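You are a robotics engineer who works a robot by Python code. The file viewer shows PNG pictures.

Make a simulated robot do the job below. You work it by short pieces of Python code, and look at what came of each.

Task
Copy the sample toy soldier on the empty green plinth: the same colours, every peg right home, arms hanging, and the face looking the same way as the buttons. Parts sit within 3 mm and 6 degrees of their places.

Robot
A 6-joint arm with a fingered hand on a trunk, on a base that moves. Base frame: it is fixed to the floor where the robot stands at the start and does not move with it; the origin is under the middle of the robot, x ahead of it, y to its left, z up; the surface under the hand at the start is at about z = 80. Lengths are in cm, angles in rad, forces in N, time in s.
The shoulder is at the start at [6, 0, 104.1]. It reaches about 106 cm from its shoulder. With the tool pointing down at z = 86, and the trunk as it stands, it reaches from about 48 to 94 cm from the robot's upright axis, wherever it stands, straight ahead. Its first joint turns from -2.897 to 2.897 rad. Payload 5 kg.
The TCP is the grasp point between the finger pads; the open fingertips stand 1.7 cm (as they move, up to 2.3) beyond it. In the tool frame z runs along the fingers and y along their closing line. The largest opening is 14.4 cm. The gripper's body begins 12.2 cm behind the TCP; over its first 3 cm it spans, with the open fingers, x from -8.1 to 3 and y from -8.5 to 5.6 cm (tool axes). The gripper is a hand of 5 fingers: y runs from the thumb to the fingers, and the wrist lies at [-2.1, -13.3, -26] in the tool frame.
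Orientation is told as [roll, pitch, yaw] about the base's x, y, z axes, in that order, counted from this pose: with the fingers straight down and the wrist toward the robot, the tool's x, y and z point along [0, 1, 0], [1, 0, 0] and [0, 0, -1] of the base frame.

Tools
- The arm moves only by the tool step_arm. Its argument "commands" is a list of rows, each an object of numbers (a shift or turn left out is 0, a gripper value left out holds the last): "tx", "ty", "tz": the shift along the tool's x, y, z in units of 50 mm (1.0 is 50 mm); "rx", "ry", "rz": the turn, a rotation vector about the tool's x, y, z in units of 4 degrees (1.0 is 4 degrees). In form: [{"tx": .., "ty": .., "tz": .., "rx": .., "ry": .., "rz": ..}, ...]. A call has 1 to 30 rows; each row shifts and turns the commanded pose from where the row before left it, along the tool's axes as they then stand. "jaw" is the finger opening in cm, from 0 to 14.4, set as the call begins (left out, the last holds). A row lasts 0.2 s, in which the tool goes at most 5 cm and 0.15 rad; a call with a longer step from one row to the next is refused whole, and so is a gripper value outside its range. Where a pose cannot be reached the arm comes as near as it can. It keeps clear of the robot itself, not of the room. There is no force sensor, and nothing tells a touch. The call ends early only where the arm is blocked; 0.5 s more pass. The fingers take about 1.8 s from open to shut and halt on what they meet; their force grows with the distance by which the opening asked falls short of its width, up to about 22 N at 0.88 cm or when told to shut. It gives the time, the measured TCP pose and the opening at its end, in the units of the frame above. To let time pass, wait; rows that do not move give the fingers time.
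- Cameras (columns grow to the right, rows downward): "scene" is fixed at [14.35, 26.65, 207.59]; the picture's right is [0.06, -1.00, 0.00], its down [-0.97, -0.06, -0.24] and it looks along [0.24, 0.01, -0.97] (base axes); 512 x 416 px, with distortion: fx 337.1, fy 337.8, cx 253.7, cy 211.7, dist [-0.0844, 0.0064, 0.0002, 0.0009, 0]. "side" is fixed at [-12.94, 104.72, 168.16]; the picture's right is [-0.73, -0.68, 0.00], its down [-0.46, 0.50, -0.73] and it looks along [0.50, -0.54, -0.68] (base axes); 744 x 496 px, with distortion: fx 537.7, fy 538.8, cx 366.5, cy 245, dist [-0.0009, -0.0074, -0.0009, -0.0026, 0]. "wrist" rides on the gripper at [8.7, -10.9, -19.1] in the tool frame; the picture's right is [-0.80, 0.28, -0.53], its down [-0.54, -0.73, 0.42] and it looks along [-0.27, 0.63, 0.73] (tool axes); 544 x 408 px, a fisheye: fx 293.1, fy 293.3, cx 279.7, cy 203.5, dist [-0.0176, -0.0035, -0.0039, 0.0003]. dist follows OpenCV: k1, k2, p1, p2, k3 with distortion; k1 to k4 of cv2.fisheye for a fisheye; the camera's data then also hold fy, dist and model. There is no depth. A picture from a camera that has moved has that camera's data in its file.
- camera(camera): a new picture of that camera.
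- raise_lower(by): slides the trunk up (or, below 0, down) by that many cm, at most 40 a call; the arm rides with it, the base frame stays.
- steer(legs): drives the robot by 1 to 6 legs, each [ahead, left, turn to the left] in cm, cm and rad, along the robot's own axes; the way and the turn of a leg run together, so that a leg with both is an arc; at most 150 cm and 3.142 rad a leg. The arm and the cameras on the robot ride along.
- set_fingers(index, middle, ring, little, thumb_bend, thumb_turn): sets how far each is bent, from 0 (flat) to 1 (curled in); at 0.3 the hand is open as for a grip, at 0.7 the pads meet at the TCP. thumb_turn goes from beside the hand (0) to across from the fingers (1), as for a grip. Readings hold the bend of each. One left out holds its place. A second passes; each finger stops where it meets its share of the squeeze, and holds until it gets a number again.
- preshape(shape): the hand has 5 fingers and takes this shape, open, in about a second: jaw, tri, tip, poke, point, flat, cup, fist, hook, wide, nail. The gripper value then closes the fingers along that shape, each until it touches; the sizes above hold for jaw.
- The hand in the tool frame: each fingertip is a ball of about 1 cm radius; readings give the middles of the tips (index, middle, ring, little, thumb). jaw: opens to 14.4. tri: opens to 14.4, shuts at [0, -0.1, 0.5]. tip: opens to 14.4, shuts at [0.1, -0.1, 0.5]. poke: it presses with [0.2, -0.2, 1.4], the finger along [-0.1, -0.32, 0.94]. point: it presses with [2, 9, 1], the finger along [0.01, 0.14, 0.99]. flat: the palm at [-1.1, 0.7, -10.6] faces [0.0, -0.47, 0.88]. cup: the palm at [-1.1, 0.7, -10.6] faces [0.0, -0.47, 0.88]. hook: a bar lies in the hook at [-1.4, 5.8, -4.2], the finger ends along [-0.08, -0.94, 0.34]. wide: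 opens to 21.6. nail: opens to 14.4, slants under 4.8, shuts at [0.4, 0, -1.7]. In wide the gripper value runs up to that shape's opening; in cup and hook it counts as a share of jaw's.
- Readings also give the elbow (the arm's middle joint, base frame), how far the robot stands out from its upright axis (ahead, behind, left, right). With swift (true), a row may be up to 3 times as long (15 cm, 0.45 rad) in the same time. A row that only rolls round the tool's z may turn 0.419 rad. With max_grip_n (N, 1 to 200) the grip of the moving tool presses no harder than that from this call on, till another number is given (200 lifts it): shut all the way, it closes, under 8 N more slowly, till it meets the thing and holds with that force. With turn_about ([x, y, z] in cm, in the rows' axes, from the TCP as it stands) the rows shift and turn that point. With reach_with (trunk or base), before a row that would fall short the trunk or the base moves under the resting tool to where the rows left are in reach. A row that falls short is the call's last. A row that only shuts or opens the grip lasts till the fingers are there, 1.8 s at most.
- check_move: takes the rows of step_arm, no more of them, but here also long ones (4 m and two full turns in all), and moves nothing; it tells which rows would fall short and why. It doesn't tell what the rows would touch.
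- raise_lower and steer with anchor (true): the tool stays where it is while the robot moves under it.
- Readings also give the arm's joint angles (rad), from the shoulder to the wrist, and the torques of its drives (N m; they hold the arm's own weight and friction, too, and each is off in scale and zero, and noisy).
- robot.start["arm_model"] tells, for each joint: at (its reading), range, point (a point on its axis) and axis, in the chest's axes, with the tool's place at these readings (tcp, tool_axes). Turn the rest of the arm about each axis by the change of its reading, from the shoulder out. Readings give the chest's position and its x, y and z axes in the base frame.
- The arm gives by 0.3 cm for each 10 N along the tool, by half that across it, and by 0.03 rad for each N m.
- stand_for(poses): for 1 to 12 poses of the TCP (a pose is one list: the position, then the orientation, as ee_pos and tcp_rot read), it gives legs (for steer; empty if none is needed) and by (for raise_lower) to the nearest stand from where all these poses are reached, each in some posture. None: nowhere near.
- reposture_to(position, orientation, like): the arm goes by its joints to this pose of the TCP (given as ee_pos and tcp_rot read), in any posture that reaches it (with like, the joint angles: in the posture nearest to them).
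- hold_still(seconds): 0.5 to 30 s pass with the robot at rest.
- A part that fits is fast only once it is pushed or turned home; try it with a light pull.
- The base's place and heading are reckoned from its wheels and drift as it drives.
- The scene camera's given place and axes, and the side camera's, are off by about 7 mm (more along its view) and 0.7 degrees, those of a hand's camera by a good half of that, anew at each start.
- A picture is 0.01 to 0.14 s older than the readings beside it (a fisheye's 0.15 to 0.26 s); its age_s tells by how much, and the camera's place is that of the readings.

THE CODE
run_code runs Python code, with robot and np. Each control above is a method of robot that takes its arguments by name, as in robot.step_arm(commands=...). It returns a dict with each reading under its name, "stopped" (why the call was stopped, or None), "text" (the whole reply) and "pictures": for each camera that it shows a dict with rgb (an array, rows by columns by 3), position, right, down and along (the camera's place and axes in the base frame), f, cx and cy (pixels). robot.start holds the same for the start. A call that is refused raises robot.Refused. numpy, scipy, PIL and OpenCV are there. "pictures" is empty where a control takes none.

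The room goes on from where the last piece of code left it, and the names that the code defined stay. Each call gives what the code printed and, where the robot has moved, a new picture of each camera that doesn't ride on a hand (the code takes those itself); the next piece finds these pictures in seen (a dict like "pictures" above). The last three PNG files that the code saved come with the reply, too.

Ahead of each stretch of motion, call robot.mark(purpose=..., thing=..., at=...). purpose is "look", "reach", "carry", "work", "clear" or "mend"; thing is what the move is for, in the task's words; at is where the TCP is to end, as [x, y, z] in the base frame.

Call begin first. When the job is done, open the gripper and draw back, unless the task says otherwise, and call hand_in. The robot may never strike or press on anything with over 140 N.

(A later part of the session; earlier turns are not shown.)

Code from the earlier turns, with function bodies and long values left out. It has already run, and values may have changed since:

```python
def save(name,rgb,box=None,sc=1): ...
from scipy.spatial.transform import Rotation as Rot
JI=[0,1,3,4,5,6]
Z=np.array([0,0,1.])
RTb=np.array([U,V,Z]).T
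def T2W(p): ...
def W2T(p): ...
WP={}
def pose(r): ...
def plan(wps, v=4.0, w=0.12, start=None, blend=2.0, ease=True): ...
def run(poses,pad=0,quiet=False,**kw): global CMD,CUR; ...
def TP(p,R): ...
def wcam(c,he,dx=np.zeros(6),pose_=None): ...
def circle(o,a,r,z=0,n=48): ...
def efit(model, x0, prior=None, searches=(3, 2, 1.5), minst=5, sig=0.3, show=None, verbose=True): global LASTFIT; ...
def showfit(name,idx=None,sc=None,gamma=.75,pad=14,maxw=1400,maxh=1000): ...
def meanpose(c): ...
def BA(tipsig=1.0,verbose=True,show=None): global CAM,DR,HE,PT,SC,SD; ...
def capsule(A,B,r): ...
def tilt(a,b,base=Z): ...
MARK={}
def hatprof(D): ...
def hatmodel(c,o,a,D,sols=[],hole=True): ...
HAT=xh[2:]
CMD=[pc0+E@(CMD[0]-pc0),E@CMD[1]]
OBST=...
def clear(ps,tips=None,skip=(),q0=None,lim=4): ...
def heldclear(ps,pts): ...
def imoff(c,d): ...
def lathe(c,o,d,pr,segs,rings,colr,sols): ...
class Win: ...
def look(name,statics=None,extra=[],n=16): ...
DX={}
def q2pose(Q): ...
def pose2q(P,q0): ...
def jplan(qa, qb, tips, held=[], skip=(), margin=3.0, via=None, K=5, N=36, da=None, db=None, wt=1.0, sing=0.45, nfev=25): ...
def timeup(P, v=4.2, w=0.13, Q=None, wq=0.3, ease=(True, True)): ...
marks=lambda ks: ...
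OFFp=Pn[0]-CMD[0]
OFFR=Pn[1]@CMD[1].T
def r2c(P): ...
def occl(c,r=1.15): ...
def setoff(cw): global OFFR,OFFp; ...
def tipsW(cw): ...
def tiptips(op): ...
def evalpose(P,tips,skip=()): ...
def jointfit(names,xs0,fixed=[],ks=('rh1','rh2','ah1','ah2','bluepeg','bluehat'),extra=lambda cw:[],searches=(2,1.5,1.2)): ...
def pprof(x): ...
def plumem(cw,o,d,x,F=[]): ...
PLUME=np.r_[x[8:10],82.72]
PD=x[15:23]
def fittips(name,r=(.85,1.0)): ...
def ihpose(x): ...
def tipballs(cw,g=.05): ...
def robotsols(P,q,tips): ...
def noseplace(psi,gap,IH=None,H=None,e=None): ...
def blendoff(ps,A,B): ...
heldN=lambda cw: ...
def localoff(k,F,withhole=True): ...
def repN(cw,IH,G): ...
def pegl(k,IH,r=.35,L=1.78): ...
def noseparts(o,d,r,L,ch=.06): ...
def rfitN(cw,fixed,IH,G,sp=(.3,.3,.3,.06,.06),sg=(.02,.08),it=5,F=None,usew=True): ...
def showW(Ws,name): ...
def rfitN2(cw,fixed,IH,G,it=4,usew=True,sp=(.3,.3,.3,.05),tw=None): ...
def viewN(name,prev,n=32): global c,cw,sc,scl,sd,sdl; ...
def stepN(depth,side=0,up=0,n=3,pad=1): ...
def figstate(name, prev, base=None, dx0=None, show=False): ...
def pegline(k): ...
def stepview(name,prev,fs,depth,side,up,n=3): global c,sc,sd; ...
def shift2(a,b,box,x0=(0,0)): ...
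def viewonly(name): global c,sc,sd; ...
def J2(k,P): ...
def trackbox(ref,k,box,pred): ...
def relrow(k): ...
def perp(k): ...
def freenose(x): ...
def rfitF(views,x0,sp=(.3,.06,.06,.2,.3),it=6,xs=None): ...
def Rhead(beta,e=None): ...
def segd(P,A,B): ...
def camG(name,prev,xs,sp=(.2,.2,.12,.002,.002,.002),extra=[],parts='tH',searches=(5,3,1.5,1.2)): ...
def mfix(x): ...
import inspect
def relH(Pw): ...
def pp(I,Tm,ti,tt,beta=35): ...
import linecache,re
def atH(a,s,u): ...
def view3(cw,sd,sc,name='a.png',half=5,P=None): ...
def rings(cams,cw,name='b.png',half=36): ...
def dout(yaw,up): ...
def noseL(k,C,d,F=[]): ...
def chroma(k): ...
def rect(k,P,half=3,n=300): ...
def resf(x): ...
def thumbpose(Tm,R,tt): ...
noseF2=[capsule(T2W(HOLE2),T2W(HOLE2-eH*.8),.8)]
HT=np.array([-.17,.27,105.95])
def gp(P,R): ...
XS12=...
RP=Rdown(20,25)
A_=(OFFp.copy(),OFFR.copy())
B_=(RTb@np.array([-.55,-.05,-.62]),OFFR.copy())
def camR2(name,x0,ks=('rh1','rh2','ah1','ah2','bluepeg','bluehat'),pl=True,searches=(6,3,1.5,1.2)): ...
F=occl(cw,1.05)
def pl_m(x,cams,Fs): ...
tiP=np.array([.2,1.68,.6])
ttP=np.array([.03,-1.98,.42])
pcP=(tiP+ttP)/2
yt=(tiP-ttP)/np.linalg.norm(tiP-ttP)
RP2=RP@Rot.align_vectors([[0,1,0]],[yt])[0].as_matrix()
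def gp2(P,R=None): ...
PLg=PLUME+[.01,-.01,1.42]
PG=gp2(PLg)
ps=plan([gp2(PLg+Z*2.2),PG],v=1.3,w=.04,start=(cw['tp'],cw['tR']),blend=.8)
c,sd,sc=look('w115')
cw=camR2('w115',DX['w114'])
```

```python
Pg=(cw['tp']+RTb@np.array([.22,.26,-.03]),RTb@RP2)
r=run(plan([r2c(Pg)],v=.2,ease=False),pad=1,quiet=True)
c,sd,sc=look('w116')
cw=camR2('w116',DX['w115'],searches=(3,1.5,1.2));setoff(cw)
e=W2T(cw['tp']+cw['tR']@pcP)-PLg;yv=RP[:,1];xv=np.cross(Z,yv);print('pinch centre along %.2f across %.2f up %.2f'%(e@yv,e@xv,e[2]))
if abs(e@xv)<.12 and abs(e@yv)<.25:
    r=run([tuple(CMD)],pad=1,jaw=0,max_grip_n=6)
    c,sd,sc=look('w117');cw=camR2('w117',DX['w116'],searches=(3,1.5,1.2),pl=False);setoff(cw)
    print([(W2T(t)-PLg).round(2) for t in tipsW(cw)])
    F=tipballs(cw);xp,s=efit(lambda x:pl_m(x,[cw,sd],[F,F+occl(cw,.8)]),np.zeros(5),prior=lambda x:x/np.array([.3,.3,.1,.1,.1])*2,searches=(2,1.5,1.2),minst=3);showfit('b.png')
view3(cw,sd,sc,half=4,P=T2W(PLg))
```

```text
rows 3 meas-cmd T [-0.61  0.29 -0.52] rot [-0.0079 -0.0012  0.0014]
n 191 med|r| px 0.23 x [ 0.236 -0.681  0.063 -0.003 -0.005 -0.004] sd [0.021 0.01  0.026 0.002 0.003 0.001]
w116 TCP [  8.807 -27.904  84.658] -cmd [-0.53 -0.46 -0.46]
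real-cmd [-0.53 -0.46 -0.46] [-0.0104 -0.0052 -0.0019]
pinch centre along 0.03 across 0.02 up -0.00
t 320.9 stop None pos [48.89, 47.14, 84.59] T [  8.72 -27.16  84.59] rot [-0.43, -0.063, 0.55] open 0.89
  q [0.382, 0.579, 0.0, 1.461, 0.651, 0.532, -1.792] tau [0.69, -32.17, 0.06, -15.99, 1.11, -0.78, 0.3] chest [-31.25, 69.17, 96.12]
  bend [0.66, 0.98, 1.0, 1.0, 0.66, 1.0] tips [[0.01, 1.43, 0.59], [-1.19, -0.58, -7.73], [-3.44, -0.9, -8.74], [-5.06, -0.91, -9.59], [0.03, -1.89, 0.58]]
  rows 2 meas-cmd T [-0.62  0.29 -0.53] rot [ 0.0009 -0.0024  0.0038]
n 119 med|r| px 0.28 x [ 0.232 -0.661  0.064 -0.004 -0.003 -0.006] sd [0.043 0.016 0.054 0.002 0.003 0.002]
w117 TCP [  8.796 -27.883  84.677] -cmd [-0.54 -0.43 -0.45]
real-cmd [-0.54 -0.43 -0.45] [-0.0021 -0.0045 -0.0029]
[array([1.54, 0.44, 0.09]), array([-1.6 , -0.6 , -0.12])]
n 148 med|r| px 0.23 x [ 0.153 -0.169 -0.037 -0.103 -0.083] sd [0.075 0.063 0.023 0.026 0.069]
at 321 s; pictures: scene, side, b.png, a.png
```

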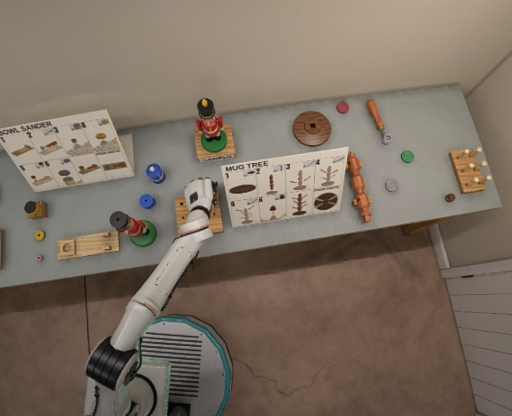

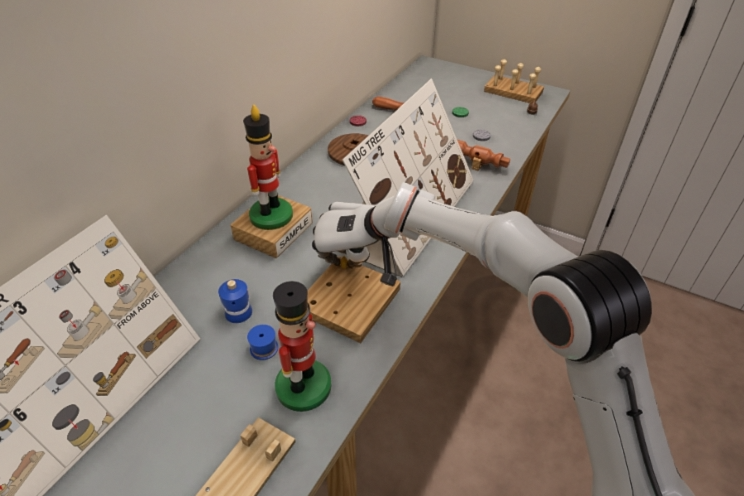

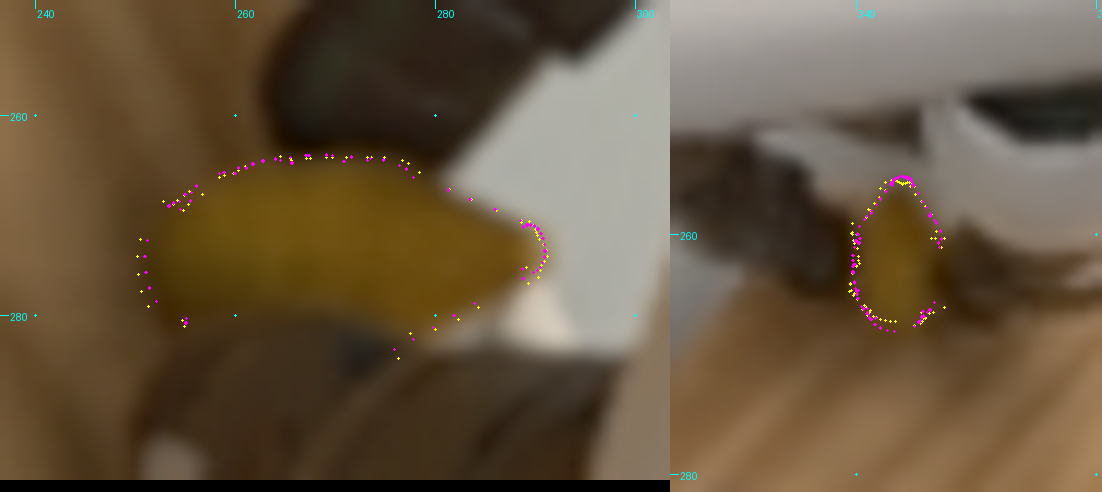

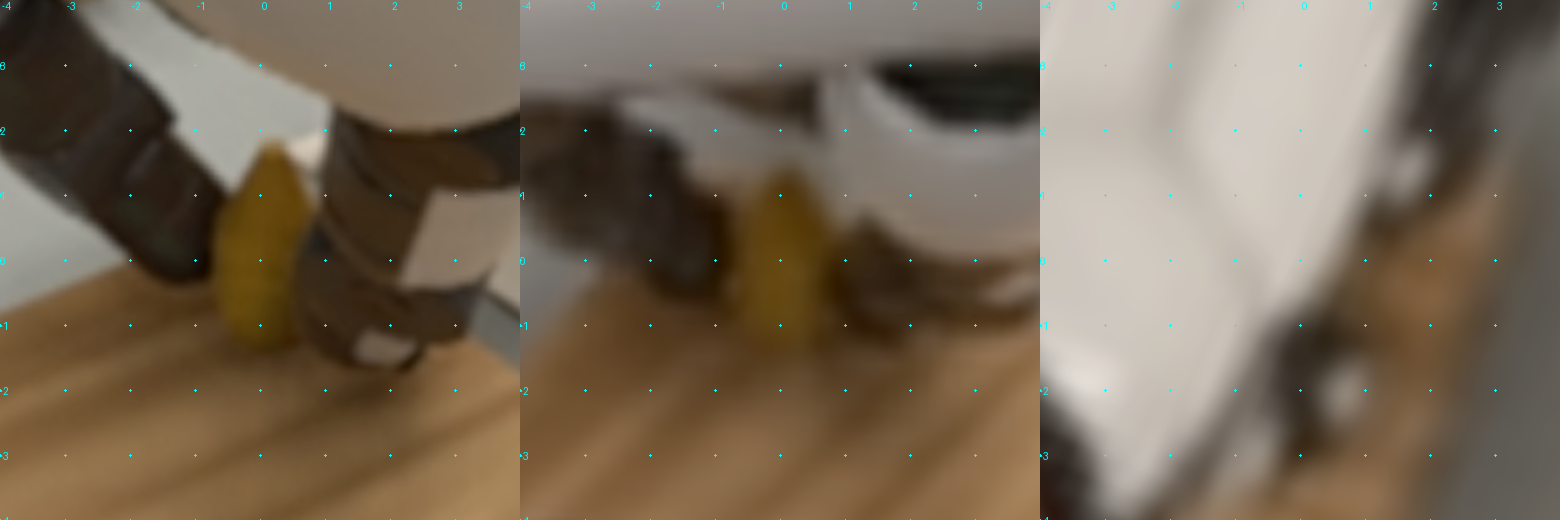

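```python
robot.mark(purpose='carry',thing='plume',at=gp2(HT+Z*1.42)[0].round(1).tolist())
p0,R0=CMD[0].copy(),CMD[1].copy()
r=run([(p0+Z*h,R0) for h in (.3,.8,1.4,2.1,2.9,3.4)],pad=0)
c,sd,sc=look('w118');cw=camR2('w118',DX['w117'],searches=(3,1.5,1.2),pl=False);setoff(cw)
view3(cw,sd,sc,half=4,P=T2W(PLg+Z*2.7))
save('b.png',c['rgb'],sc=2)
```

```text
t 322.6 stop None pos [49.02, 47.22, 87.97] T [  8.86 -27.11  87.97] rot [-0.43, -0.063, 0.55] open 0.89
  q [0.38, 0.548, 0.0, 1.426, 0.548, 0.59, -1.709] tau [0.14, -32.69, 0.08, -15.99, 1.1, -1.06, 0.32] chest [-31.25, 69.17, 96.12]
  bend [0.66, 1.0, 1.0, 1.0, 0.66, 1.0] tips [[0.01, 1.43, 0.59], [-1.15, -0.29, -8.25], [-3.6, -0.67, -9.3], [-5.31, -0.76, -9.98], [0.03, -1.89, 0.58]]
  rows 6 meas-cmd T [-0.48  0.34 -0.55] rot [-0.4309 -0.0866  0.5277]
n 30 med|r| px 0.08 x [ 0.335 -0.655  0.008 -0.006 -0.003 -0.006] sd [0.108 0.074 0.131 0.006 0.004 0.004]
w118 TCP [  9.049 -27.865  88.017] -cmd [-0.29 -0.42 -0.5 ]
real-cmd [-0.29 -0.42 -0.5 ] [-0.2217 -0.0455  0.2601]
at 323 s; pictures: scene, side, a.png, b.png
```

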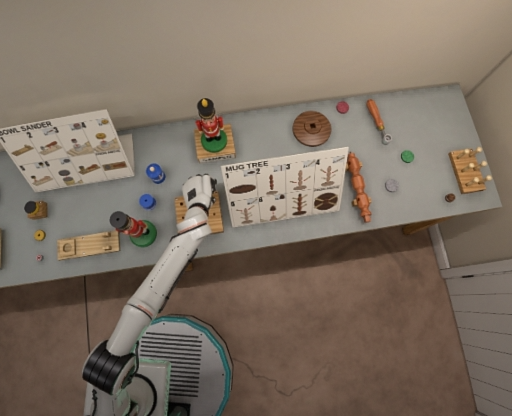

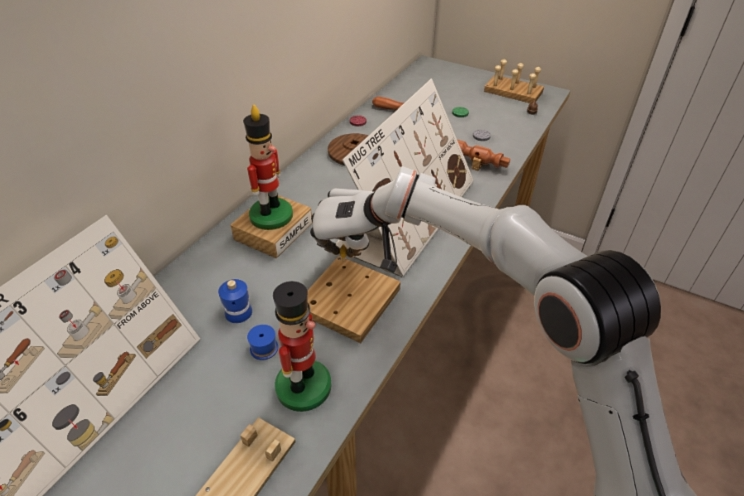

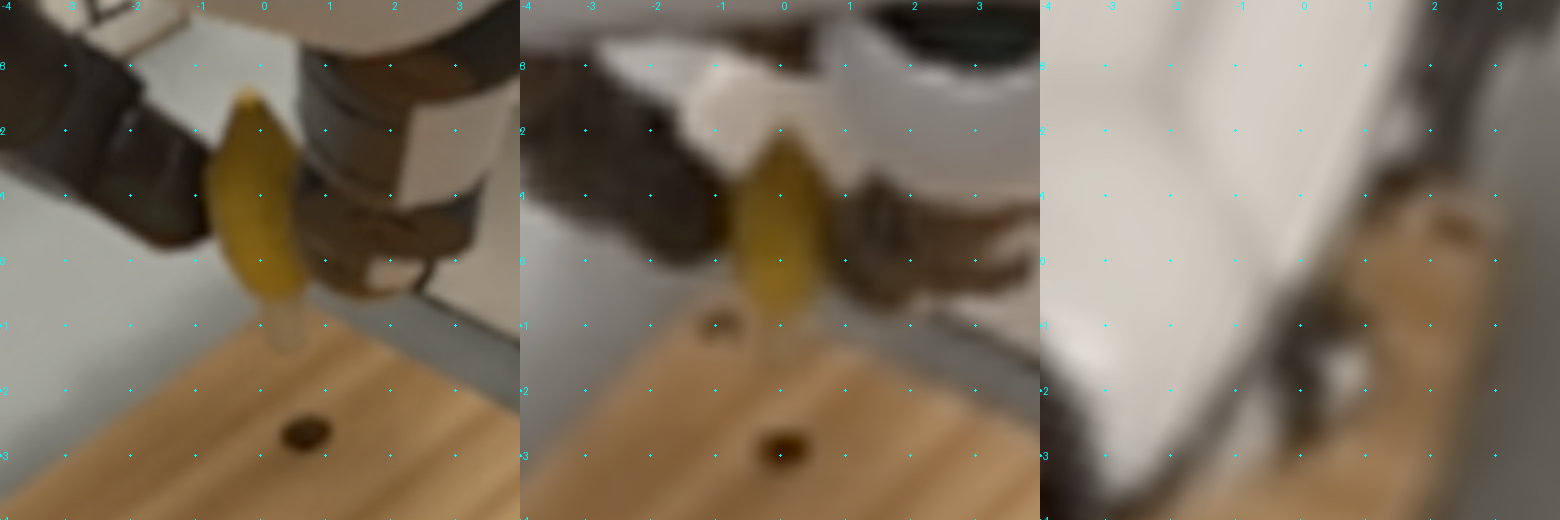

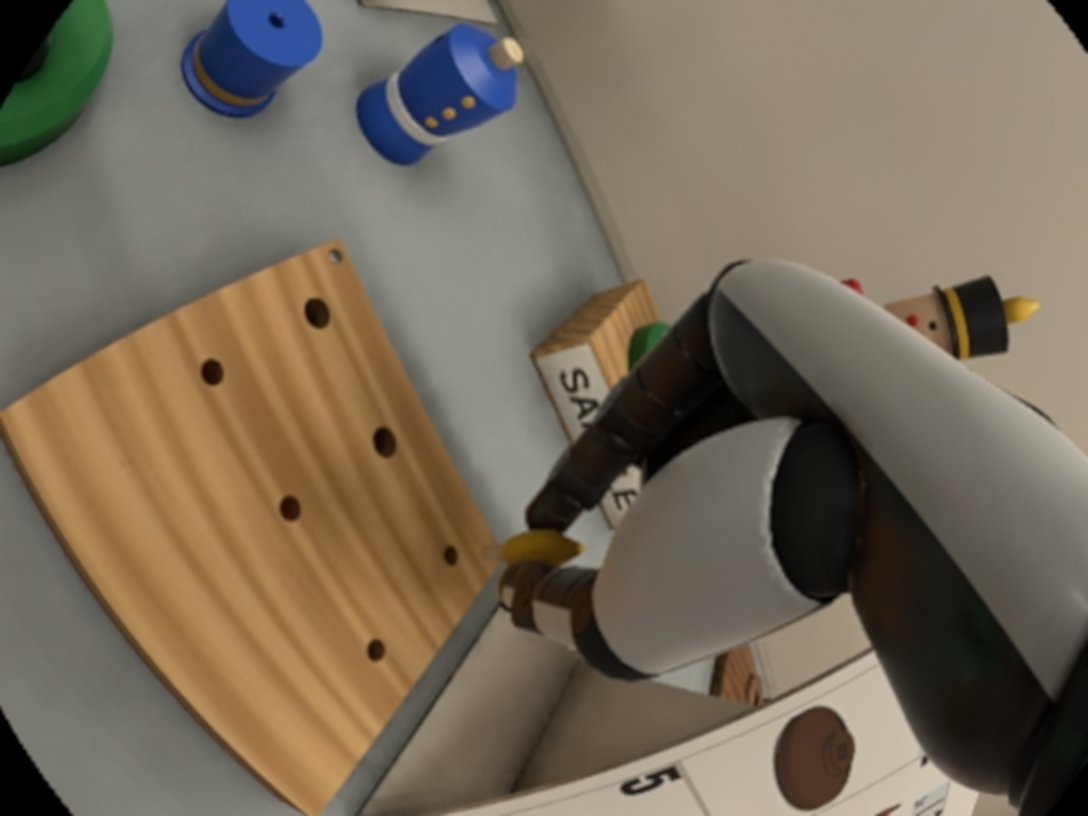

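```python
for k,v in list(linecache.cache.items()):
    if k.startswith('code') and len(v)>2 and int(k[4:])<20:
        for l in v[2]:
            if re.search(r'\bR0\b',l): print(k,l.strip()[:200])
R0=np.array([[0,1,0],[1,0,0],[0,0,-1.]]).T
p_,R_=pose(CUR);print((RTb.T@Rot.from_matrix(R_@CMD[1].T).as_rotvec()).round(4))
WP['w118']['ee']=(p_,R_)
cw=camR2('w118',DX['w117'],searches=(3,1.5,1.2),pl=False);setoff(cw)
view3(cw,sd,sc,half=3.5,P=T2W(PLg+Z*2.7))
```

```text
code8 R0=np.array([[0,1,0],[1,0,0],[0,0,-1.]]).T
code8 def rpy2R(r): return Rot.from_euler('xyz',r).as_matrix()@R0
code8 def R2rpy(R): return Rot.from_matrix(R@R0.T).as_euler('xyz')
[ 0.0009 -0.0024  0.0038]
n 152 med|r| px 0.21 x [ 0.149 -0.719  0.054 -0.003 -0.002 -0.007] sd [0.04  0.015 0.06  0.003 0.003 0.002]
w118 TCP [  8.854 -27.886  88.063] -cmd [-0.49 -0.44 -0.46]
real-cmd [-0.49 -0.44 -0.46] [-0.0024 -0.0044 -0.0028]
at 323 s; pictures: a.png
```

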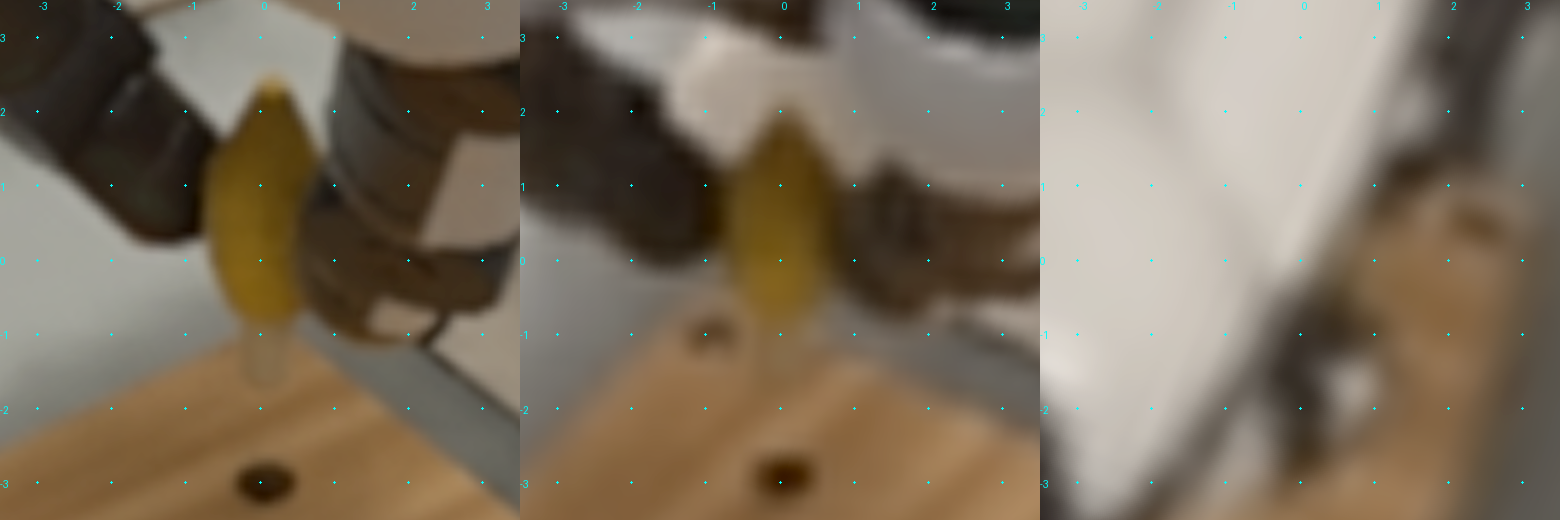

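```python
Fb=tipballs(cw)
def plx(x,k,F): return plumem(k,T2W(x[:3]),tilt(x[3],x[4]),PD,F)
x0=np.r_[PLUME+Z*3.38+[.1,-.05,0],0,0]
xh,s=efit(lambda x:[plx(x,cw,Fb),plx(x,sd,Fb+occl(cw,.8))],x0,prior=lambda x:(x-x0)/np.array([.3,.3,.1,.1,.1])*2,searches=(2,1.5,1.2),minst=3);showfit('b.png')
oT=cw['tR'].T@(T2W(xh[:3])-cw['tp']);dT=cw['tR'].T@tilt(*xh[3:5]);print(oT.round(2),dT.round(3),(RTb.T@tilt(*xh[3:5])).round(3))
dT0=cw['tR'].T@Z
tp=np.array(CUR['fingertips'])
HT=np.r_[XS12[:2]+XS12[7:9],105.95];print(HT)
Rw=cw['tR'].copy()
PH=(T2W(HT+Z*2.5)-Rw@oT,Rw)
OBST.pop('plume',None)
qa=pose2q((cw['tp'],cw['tR']),np.array(CUR['joint angles']));q0=qa.copy();q0[JI]=[-.08,-.03,1.7,-.3,.9,-.9];qb=pose2q(PH,q0);print(qb.round(2))
held=[(oT+dT*3,oT-dT*1.2,.6)]
Q=jplan(qa,qb,tp,held=held,da=RTb@np.array([0,.1,1.]),db=RTb@np.array([-.1,.6,-.78]),margin=3.5)
ps=timeup(q2pose(Q),v=3.3,w=.1,Q=Q)
print(len(ps));print(np.array([W2T(p) for p,_ in ps]).round(1));print([round(float(np.degrees(np.arccos((R_@dT)[2]))),1) for _,R_ in ps])
_=clear(ps,tp);heldclear(ps,[oT-dT*1.2,oT+dT*3.5])
```

```text
n 140 med|r| px 0.22 x [  8.697 -28.18   86.121   0.011   0.034] sd [0.059 0.047 0.057 0.021 0.026]
[ 0.6  -0.36  1.84] [-0.438  0.093 -0.894] [ 0.034 -0.011  0.999]
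[ -0.16647266   0.27164479 105.95      ]
[-0.07 -0.08  0.    1.69 -0.23  0.83 -0.82]
cost 3.5 len 41 turn 0.12 min|q6| 0.59 {'table': (3.8, 0), 'card2': (3.1, 0), 'soldier': (0.4, 299), 'rack': (1.3, 0)}
14
[[  8.8 -27.4  89.5]
 [  8.4 -25.8  92.2]
 [  7.8 -23.9  94.6]
 [  7.1 -21.8  96.8]
 [  6.4 -19.7  99. ]
 [  5.7 -17.6 101.2]
 [  5.  -15.5 103.5]
 [  4.2 -13.4 105.7]
 [  3.5 -11.3 107.8]
 [  2.7  -9.  109.8]
 [  1.8  -6.4 111.4]
 [  1.   -3.5 112.2]
 [  0.3  -0.6 111.4]
 [ -0.    0.6 110.4]]
[2.1, 2.5, 2.5, 2.4, 2.3, 2.2, 2.1, 2.0, 2.0, 1.8, 1.5, 1.1, 1.4, 2.1]
end q [-0.07 -0.08  1.69 -0.23  0.83 -0.81] max step [0.05 0.06 0.04 0.07 0.03 0.08] min|q6| 0.59 err 0.0000 
  clear: {'soldier': (2.4, 'row13', 'thumb1')}
  held part: {'soldier': 1.3, 'rack': 3.6}
at 323 s; pictures: b.png
```

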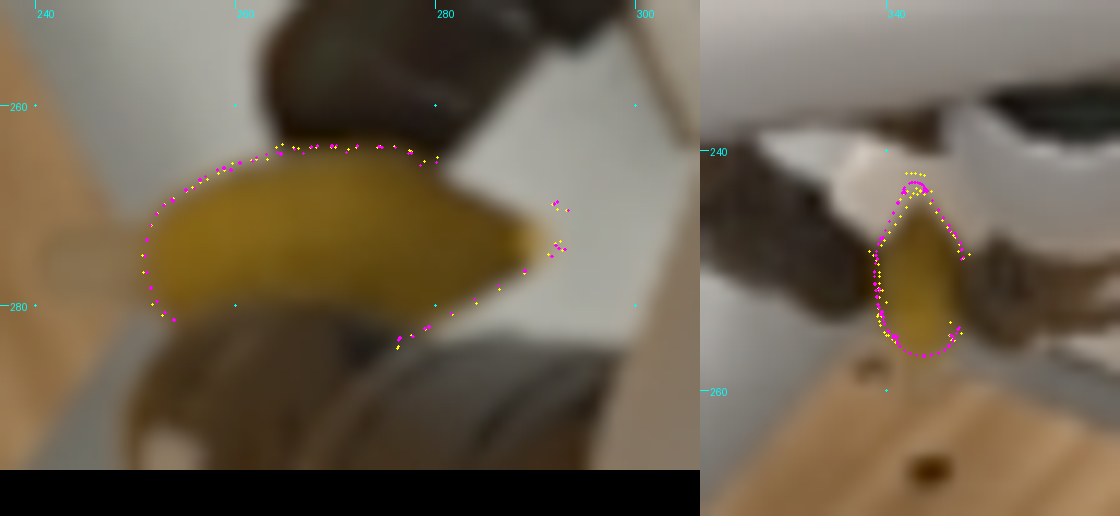

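```python
A_=(OFFp.copy(),OFFR.copy());B_=(RTb@np.array([-.6,-.3,-.65]),OFFR.copy())
r=run(blendoff(ps,A_,B_),pad=1)
c,sd,sc=look('w119')
save('a.png',c['rgb'],sc=2)
cw=wcam((meanpose(c),c)[1],HE,np.array([.05,-.65,-.1,0,.002,-.003]))
view3(cw,sd,sc,half=4,P=T2W(HT+Z*1.5),name='b.png')
```

```text
t 326.5 stop None pos [34.29, 73.09, 110.53] T [  0.13   1.35 110.53] rot [-0.435, -0.062, 0.547] open 0.89
  q [-0.075, -0.079, 0.0, 1.684, -0.237, 0.838, -0.806] tau [0.98, -18.62, 0.04, -17.3, 0.2, -2.26, 0.24] chest [-31.23, 69.39, 95.99]
  bend [0.66, 1.0, 1.0, 1.0, 0.66, 1.0] tips [[0.01, 1.43, 0.59], [-1.15, -0.29, -8.25], [-3.6, -0.67, -9.3], [-5.31, -0.76, -9.98], [0.03, -1.89, 0.58]]
  rows 15 meas-cmd T [-0.46  0.48 -0.51] rot [-0.0041 -0.003   0.0005]
at 327 s; pictures: scene, side, a.png, b.png
```

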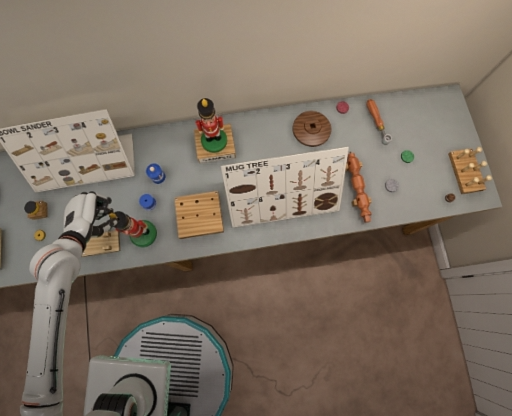

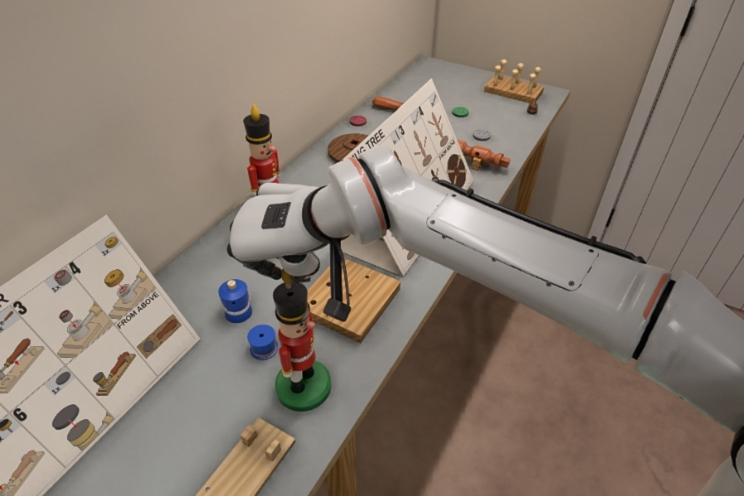

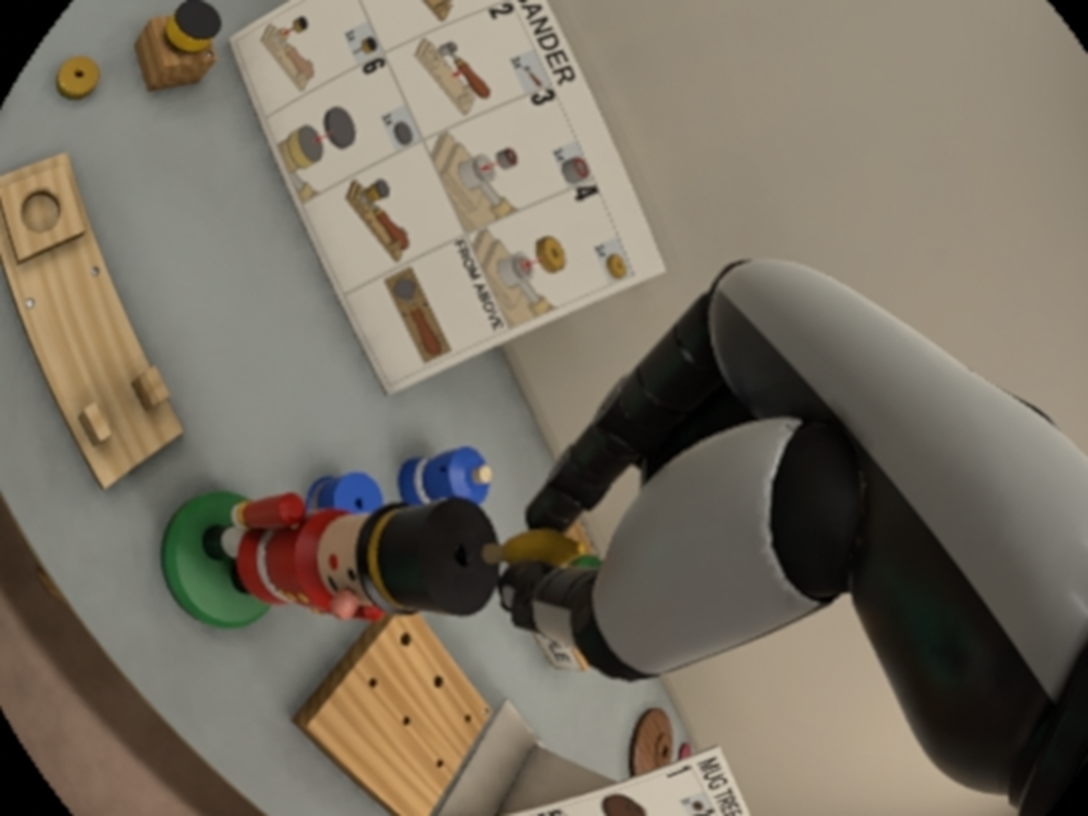

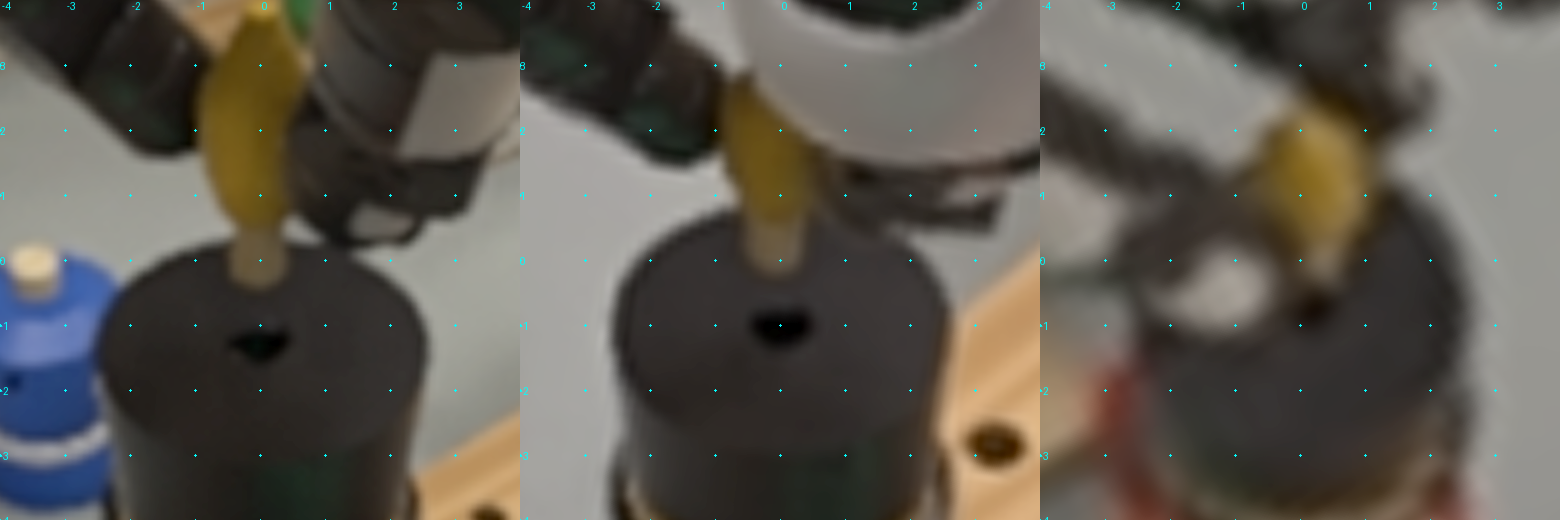

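```python
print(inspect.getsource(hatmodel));print(HAT);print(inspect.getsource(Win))
plF=[capsule(T2W(HT+Z*1.2),T2W(HT+Z*5),.9)]
DX['w119']=np.array([.05,-.65,-.1,0,.002,-.003])
cw=camG('w119','w119',XS12,extra=noseF2+plF,parts='thH')
XS13=jointfit(['w119'],XS12,[(sd,occl(cw)+noseF2+plF),(sc,occl(cw)+noseF2+plF)],ks=('rh1','rh2','ah1','ah2','bluepeg'),extra=lambda c:noseF2+plF)
cw=CAM['w119'];setoff(cw);showfit('a.png',idx=[0])
```

```text
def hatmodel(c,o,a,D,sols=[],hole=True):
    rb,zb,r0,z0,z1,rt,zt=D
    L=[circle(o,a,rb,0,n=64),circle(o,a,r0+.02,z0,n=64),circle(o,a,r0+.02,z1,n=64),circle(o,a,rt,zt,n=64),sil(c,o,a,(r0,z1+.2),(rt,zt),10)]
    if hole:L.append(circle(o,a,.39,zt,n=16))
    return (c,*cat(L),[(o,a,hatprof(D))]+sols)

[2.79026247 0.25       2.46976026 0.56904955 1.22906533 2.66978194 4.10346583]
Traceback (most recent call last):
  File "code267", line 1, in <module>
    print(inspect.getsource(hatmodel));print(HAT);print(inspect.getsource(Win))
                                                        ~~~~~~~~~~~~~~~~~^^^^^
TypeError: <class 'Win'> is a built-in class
at 327 s; pictures: none, as the robot has not moved
```

```python
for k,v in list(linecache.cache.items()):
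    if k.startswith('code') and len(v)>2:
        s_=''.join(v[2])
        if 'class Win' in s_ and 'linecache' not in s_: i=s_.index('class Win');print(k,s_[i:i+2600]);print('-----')
plF=[capsule(T2W(HT+Z*1.2),T2W(HT+Z*5),.9)]
DX['w119']=np.array([.05,-.65,-.1,0,.002,-.003])
cw=camG('w119','w119',XS12,extra=noseF2+plF,parts='thH')
XS13=jointfit(['w119'],XS12,[(sd,occl(cw)+noseF2+plF),(sc,occl(cw)+noseF2+plF)],ks=('rh1','rh2','ah1','ah2','bluepeg'),extra=lambda c:noseF2+plF)
cw=CAM['w119'];setoff(cw);showfit('a.png',idx=[0])
```

```text
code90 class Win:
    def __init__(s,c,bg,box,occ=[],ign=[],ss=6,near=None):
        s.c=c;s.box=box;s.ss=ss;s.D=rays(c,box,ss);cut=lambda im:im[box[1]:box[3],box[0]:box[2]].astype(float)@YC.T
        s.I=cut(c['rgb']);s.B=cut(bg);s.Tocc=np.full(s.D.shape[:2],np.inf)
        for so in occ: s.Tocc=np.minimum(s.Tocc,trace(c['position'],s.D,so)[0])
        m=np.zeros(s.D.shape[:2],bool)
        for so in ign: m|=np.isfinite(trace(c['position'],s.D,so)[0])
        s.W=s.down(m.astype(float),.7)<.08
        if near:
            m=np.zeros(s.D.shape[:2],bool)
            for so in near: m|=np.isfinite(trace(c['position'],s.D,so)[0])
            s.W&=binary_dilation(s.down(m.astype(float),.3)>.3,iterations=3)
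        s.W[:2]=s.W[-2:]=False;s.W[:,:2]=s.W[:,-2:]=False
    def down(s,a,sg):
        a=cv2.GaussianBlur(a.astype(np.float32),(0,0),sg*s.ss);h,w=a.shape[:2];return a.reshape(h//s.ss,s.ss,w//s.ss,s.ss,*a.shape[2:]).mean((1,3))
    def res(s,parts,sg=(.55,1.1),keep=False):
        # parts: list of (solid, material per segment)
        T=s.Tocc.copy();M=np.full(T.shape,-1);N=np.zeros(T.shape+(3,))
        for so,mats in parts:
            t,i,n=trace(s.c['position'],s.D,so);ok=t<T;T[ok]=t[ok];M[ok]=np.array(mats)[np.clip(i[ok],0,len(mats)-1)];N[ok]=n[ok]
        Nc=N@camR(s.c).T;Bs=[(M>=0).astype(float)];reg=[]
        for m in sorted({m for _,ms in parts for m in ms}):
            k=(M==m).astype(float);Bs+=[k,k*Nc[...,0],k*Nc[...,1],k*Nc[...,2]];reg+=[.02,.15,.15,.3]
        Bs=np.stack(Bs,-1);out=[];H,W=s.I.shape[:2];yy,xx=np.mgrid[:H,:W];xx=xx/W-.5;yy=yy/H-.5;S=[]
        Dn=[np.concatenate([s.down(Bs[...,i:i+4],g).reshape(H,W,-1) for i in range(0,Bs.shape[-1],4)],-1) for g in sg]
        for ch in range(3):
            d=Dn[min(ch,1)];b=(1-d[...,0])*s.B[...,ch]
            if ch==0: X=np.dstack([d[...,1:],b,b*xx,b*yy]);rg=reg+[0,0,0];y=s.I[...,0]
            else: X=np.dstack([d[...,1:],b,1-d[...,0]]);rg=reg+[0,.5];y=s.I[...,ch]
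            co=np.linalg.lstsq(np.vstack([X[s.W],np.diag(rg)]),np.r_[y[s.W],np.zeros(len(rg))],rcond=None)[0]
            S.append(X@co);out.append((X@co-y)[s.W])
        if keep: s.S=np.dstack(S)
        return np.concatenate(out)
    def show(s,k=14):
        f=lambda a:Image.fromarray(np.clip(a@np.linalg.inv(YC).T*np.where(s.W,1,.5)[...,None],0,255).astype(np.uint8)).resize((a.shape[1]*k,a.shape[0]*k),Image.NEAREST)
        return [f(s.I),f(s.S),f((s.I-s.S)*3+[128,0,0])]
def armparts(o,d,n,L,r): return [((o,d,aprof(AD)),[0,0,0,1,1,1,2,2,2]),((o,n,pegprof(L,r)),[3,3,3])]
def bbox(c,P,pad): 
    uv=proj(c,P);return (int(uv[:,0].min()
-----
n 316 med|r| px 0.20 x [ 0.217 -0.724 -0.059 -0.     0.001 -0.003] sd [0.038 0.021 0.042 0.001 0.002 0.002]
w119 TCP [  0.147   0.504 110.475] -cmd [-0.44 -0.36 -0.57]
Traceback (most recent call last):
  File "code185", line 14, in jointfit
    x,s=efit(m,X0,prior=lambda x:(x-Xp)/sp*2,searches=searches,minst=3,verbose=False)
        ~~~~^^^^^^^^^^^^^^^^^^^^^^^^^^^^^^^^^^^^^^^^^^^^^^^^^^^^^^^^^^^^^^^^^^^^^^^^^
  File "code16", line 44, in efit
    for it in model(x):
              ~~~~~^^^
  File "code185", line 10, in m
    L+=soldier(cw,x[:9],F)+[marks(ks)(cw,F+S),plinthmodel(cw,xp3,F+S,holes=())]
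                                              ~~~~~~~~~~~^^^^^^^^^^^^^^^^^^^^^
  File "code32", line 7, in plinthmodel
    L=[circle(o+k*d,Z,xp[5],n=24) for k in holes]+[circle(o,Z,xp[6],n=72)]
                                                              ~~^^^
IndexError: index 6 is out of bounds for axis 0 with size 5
at 327 s; pictures: none, as the robot has not moved
```

```python
o_=MARK['plinth'][0][0];xp=np.r_[W2T(o_),0,np.linalg.norm(MARK['holeL'][0][0]-o_),MARK['holeL'][0][1],MARK['plinth'][0][1]]
XS13=jointfit(['w119'],XS12,[(sd,occl(cw)+noseF2+plF),(sc,occl(cw)+noseF2+plF)],ks=('rh1','rh2','ah1','ah2','bluepeg'),extra=lambda c:noseF2+plF)
cw=CAM['w119'];setoff(cw)
def hattop(xs):
    at_=tilt(*xs[3:5]);return T2W(xs[:3])+at_*(12.35+HAT[6])+RTb@[xs[7],xs[8],0],at_
HTw,aH=hattop(XS13);HT=W2T(HTw);print('hat top',HT.round(3))
def hatlock(k,F):
    # shift the picture so that the hat's outline matches
    o_=HTw-aH*HAT[6]
    x_,s_=efit(lambda x:[hatmodel(imoff(k,x),o_,aH,HAT,F,hole=False)],[0,0],searches=(1.5,1.2),minst=3,verbose=False);print('  lock',x_.round(2),s_.round(2));return imoff(k,x_)
Fh=occl(cw,1.05)+plF
KK=[hatlock(k,Fh) for k in (cw,sd,sc)]
def plparts(x,rp,L):
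    o_=T2W(x[:3]);d_=tilt(x[3],x[4]);ch_=.06
    return [((o_,d_,pprof(PD)),[0]*8),((o_,-d_,[(rp,0),(rp,L-ch_),(rp-ch_,L),(.02,L+.001)]),[1,1,1])]
def pegL(k,x,rp,L,F):
    o_=T2W(x[:3]);d_=tilt(x[3],x[4]);pr=[(0.02,-L-.001),(rp-.05,-L),(rp,-L+.05),(rp,0)]
    return lathe(k,o_,d_,pr,[(2,6)],[(1,20),(2,20)],[],F+[(o_,d_,pprof(PD))])
x0=np.r_[W2T(cw['tp']+cw['tR']@oT),0,0,.36,1.15]
Fs=[tipballs(cw),tipballs(cw)+occl(cw,.9)[-9:]+occl(cw,1.1)[11:14],tipballs(cw,.15)]
xh,s=efit(lambda x:sum([[plx(x,k,F),pegL(k,x,x[5],x[6],F)] for k,F in zip(KK,Fs)],[]),x0,prior=lambda x:(x-x0)/np.array([.3,.3,.1,.1,.1,.1,.3])*2,searches=(2,1.5,1.2),minst=3);showfit('b.png',pad=8)
def pegrep(x,L):
    d_=RTb.T@tilt(x[3],x[4]);print('base-hole',(x[:3]-HT).round(3),'peg end-hole',(x[:3]-d_*L-HT).round(3),'lean deg',np.degrees(d_[:2]).round(1))
pegrep(xh,xh[6])
for k in KK[:2]:
    efit(lambda x:[(k,*circle(HTw+RTb@[x[0],x[1],0],Z,x[2],n=24),[])],[0,0,.42],searches=(2,1.5,1.2),minst=3)
showfit('a.png',pad=8)
```

```text
w119 [ 0.083 -0.673  0.073 -0.001 -0.002 -0.005] TCP [  0.03   0.58 110.61]
fig [-0.208  0.327 89.481  0.004  0.001 -0.003  0.001  0.004 -0.008] sd [0.022 0.025 0.026 0.003 0.003 0.033 0.034 0.029 0.028]
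real-cmd [-0.56 -0.28 -0.43] [-0.0041 -0.0057 -0.005 ]
hat top [ -0.183   0.252 105.934]
  lock [0.01 0.03] [0.1  0.11]
  lock [-0.04 -0.  ] [0.08 0.09]
  lock [ 0.13 -0.04] [0.12 0.11]
n 274 med|r| px 0.20 x [ -0.028   0.234 108.66   -0.039  -0.026   0.431   1.318] sd [0.024 0.02  0.031 0.011 0.013 0.014 0.053]
base-hole [ 0.155 -0.019  2.726] peg end-hole [ 0.189 -0.07   1.409] lean deg [-1.5  2.2]
n 23 med|r| px 0.17 x [-0.024  0.019  0.376] sd [0.03  0.032 0.022]
n 24 med|r| px 0.10 x [-0.011  0.005  0.434] sd [0.041 0.04  0.029]
at 327 s; pictures: b.png, a.png
```

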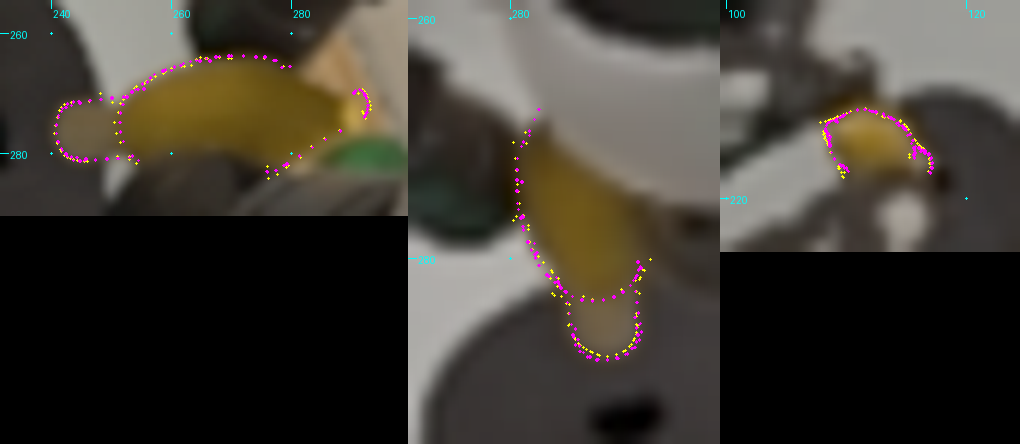

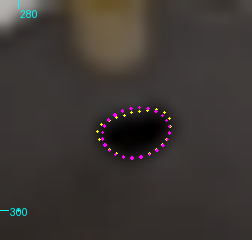

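```python
LP=1.3
def plgoal(cw,x,end,gain=1.):
    d_=tilt(x[3],x[4]);e_=T2W(x[:3])-d_*LP;rv=np.cross(d_,aH)*gain;Rr=Rot.from_rotvec(rv).as_matrix()
    return (T2W(end)+Rr@(cw['tp']-e_),Rr@cw['tR'])
def plmeas(name,prev,xprev,cwp,show=True):
    global KK,Fs
    c,sd,sc=look(name)
    o_=cwp['tR'].T@(T2W(xprev[:3])-cwp['tp']);d_=cwp['tR'].T@tilt(xprev[3],xprev[4])
    cw=camG(name,prev,XS13,extra=noseF2+plF,parts='thH',searches=(3,1.5,1.2));setoff(cw)
    Fh=occl(cw,1.05)+[capsule(T2W(HT+Z*.6),T2W(HT+Z*4),.9)];KK=[hatlock(k,Fh) for k in (cw,sd,sc)]
    dd=RTb.T@cw['tR']@d_;x0=np.r_[W2T(cw['tp']+cw['tR']@o_),-dd[1],dd[0]];print('predicted',end=' ');pegrep(x0,LP)
    hatS=[(HTw-aH*HAT[6],aH,hatprof(HAT))]
    Fs=[tipballs(cw)+hatS,tipballs(cw)+occl(cw,.9)[-9:]+occl(cw,1.1)[11:14]+hatS,tipballs(cw,.15)+hatS]
    x,s=efit(lambda x:sum([[plx(x,k,F),pegL(k,x,.43,LP+.02,F)] for k,F in zip(KK,Fs)],[]),x0,prior=lambda x:(x-x0)/np.array([.2,.2,.1,.05,.05])*2,searches=(2,1.5,1.2),minst=3,verbose=False)
    print('measured ',end=' ');pegrep(x,LP);print('sd',s.round(3))
    if show: showfit('b.png',pad=8);view3(*KK,half=3,P=T2W(HT+Z*1.0))
    return cw,x
G=plgoal(cw,xh,HT+Z*.35,.8)
r=run(plan([r2c(G)],v=.4,w=.015),pad=1)
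cw0,xh0=cw,xh
cw,xh=plmeas('w120','w119',xh0,cw0)
```

```text
t 327.7 stop None pos [34.24, 72.9, 109.27] T [  0.04   1.17 109.27] rot [-0.401, -0.056, 0.544] open 0.89
  q [-0.059, -0.068, 0.0, 1.691, -0.192, 0.843, -0.834] tau [0.24, -19.82, 0.06, -17.01, 0.27, -2.34, 0.33] chest [-31.23, 69.39, 95.99]
  bend [0.66, 1.0, 1.0, 1.0, 0.66, 1.0] tips [[0.01, 1.43, 0.59], [-1.15, -0.29, -8.25], [-3.6, -0.67, -9.3], [-5.31, -0.76, -9.98], [0.03, -1.89, 0.58]]
  rows 5 meas-cmd T [-0.43  0.35 -0.7 ] rot [-0.0081 -0.0081 -0.0005]
n 305 med|r| px 0.21 x [ 0.224 -0.656  0.165 -0.001  0.001 -0.005] sd [0.046 0.021 0.049 0.001 0.002 0.002]
w120 TCP [  0.073   0.45  109.414] -cmd [-0.4  -0.37 -0.56]
real-cmd [-0.4  -0.37 -0.56] [-0.0073 -0.006  -0.0054]
  lock [-0.01  0.03] [0.1 0.1]
  lock [-0.03  0.02] [0.08 0.09]
  lock [ 0.11 -0.04] [0.12 0.11]
predicted base-hole [ 0.16  -0.092  1.525] peg end-hole [ 0.166 -0.102  0.225] lean deg [-0.3  0.4]
measured  base-hole [ 0.076 -0.029  1.531] peg end-hole [ 0.098 -0.012  0.231] lean deg [-1.  -0.7]
sd [0.024 0.021 0.03  0.009 0.009]
at 328 s; pictures: scene, side, b.png, a.png
```

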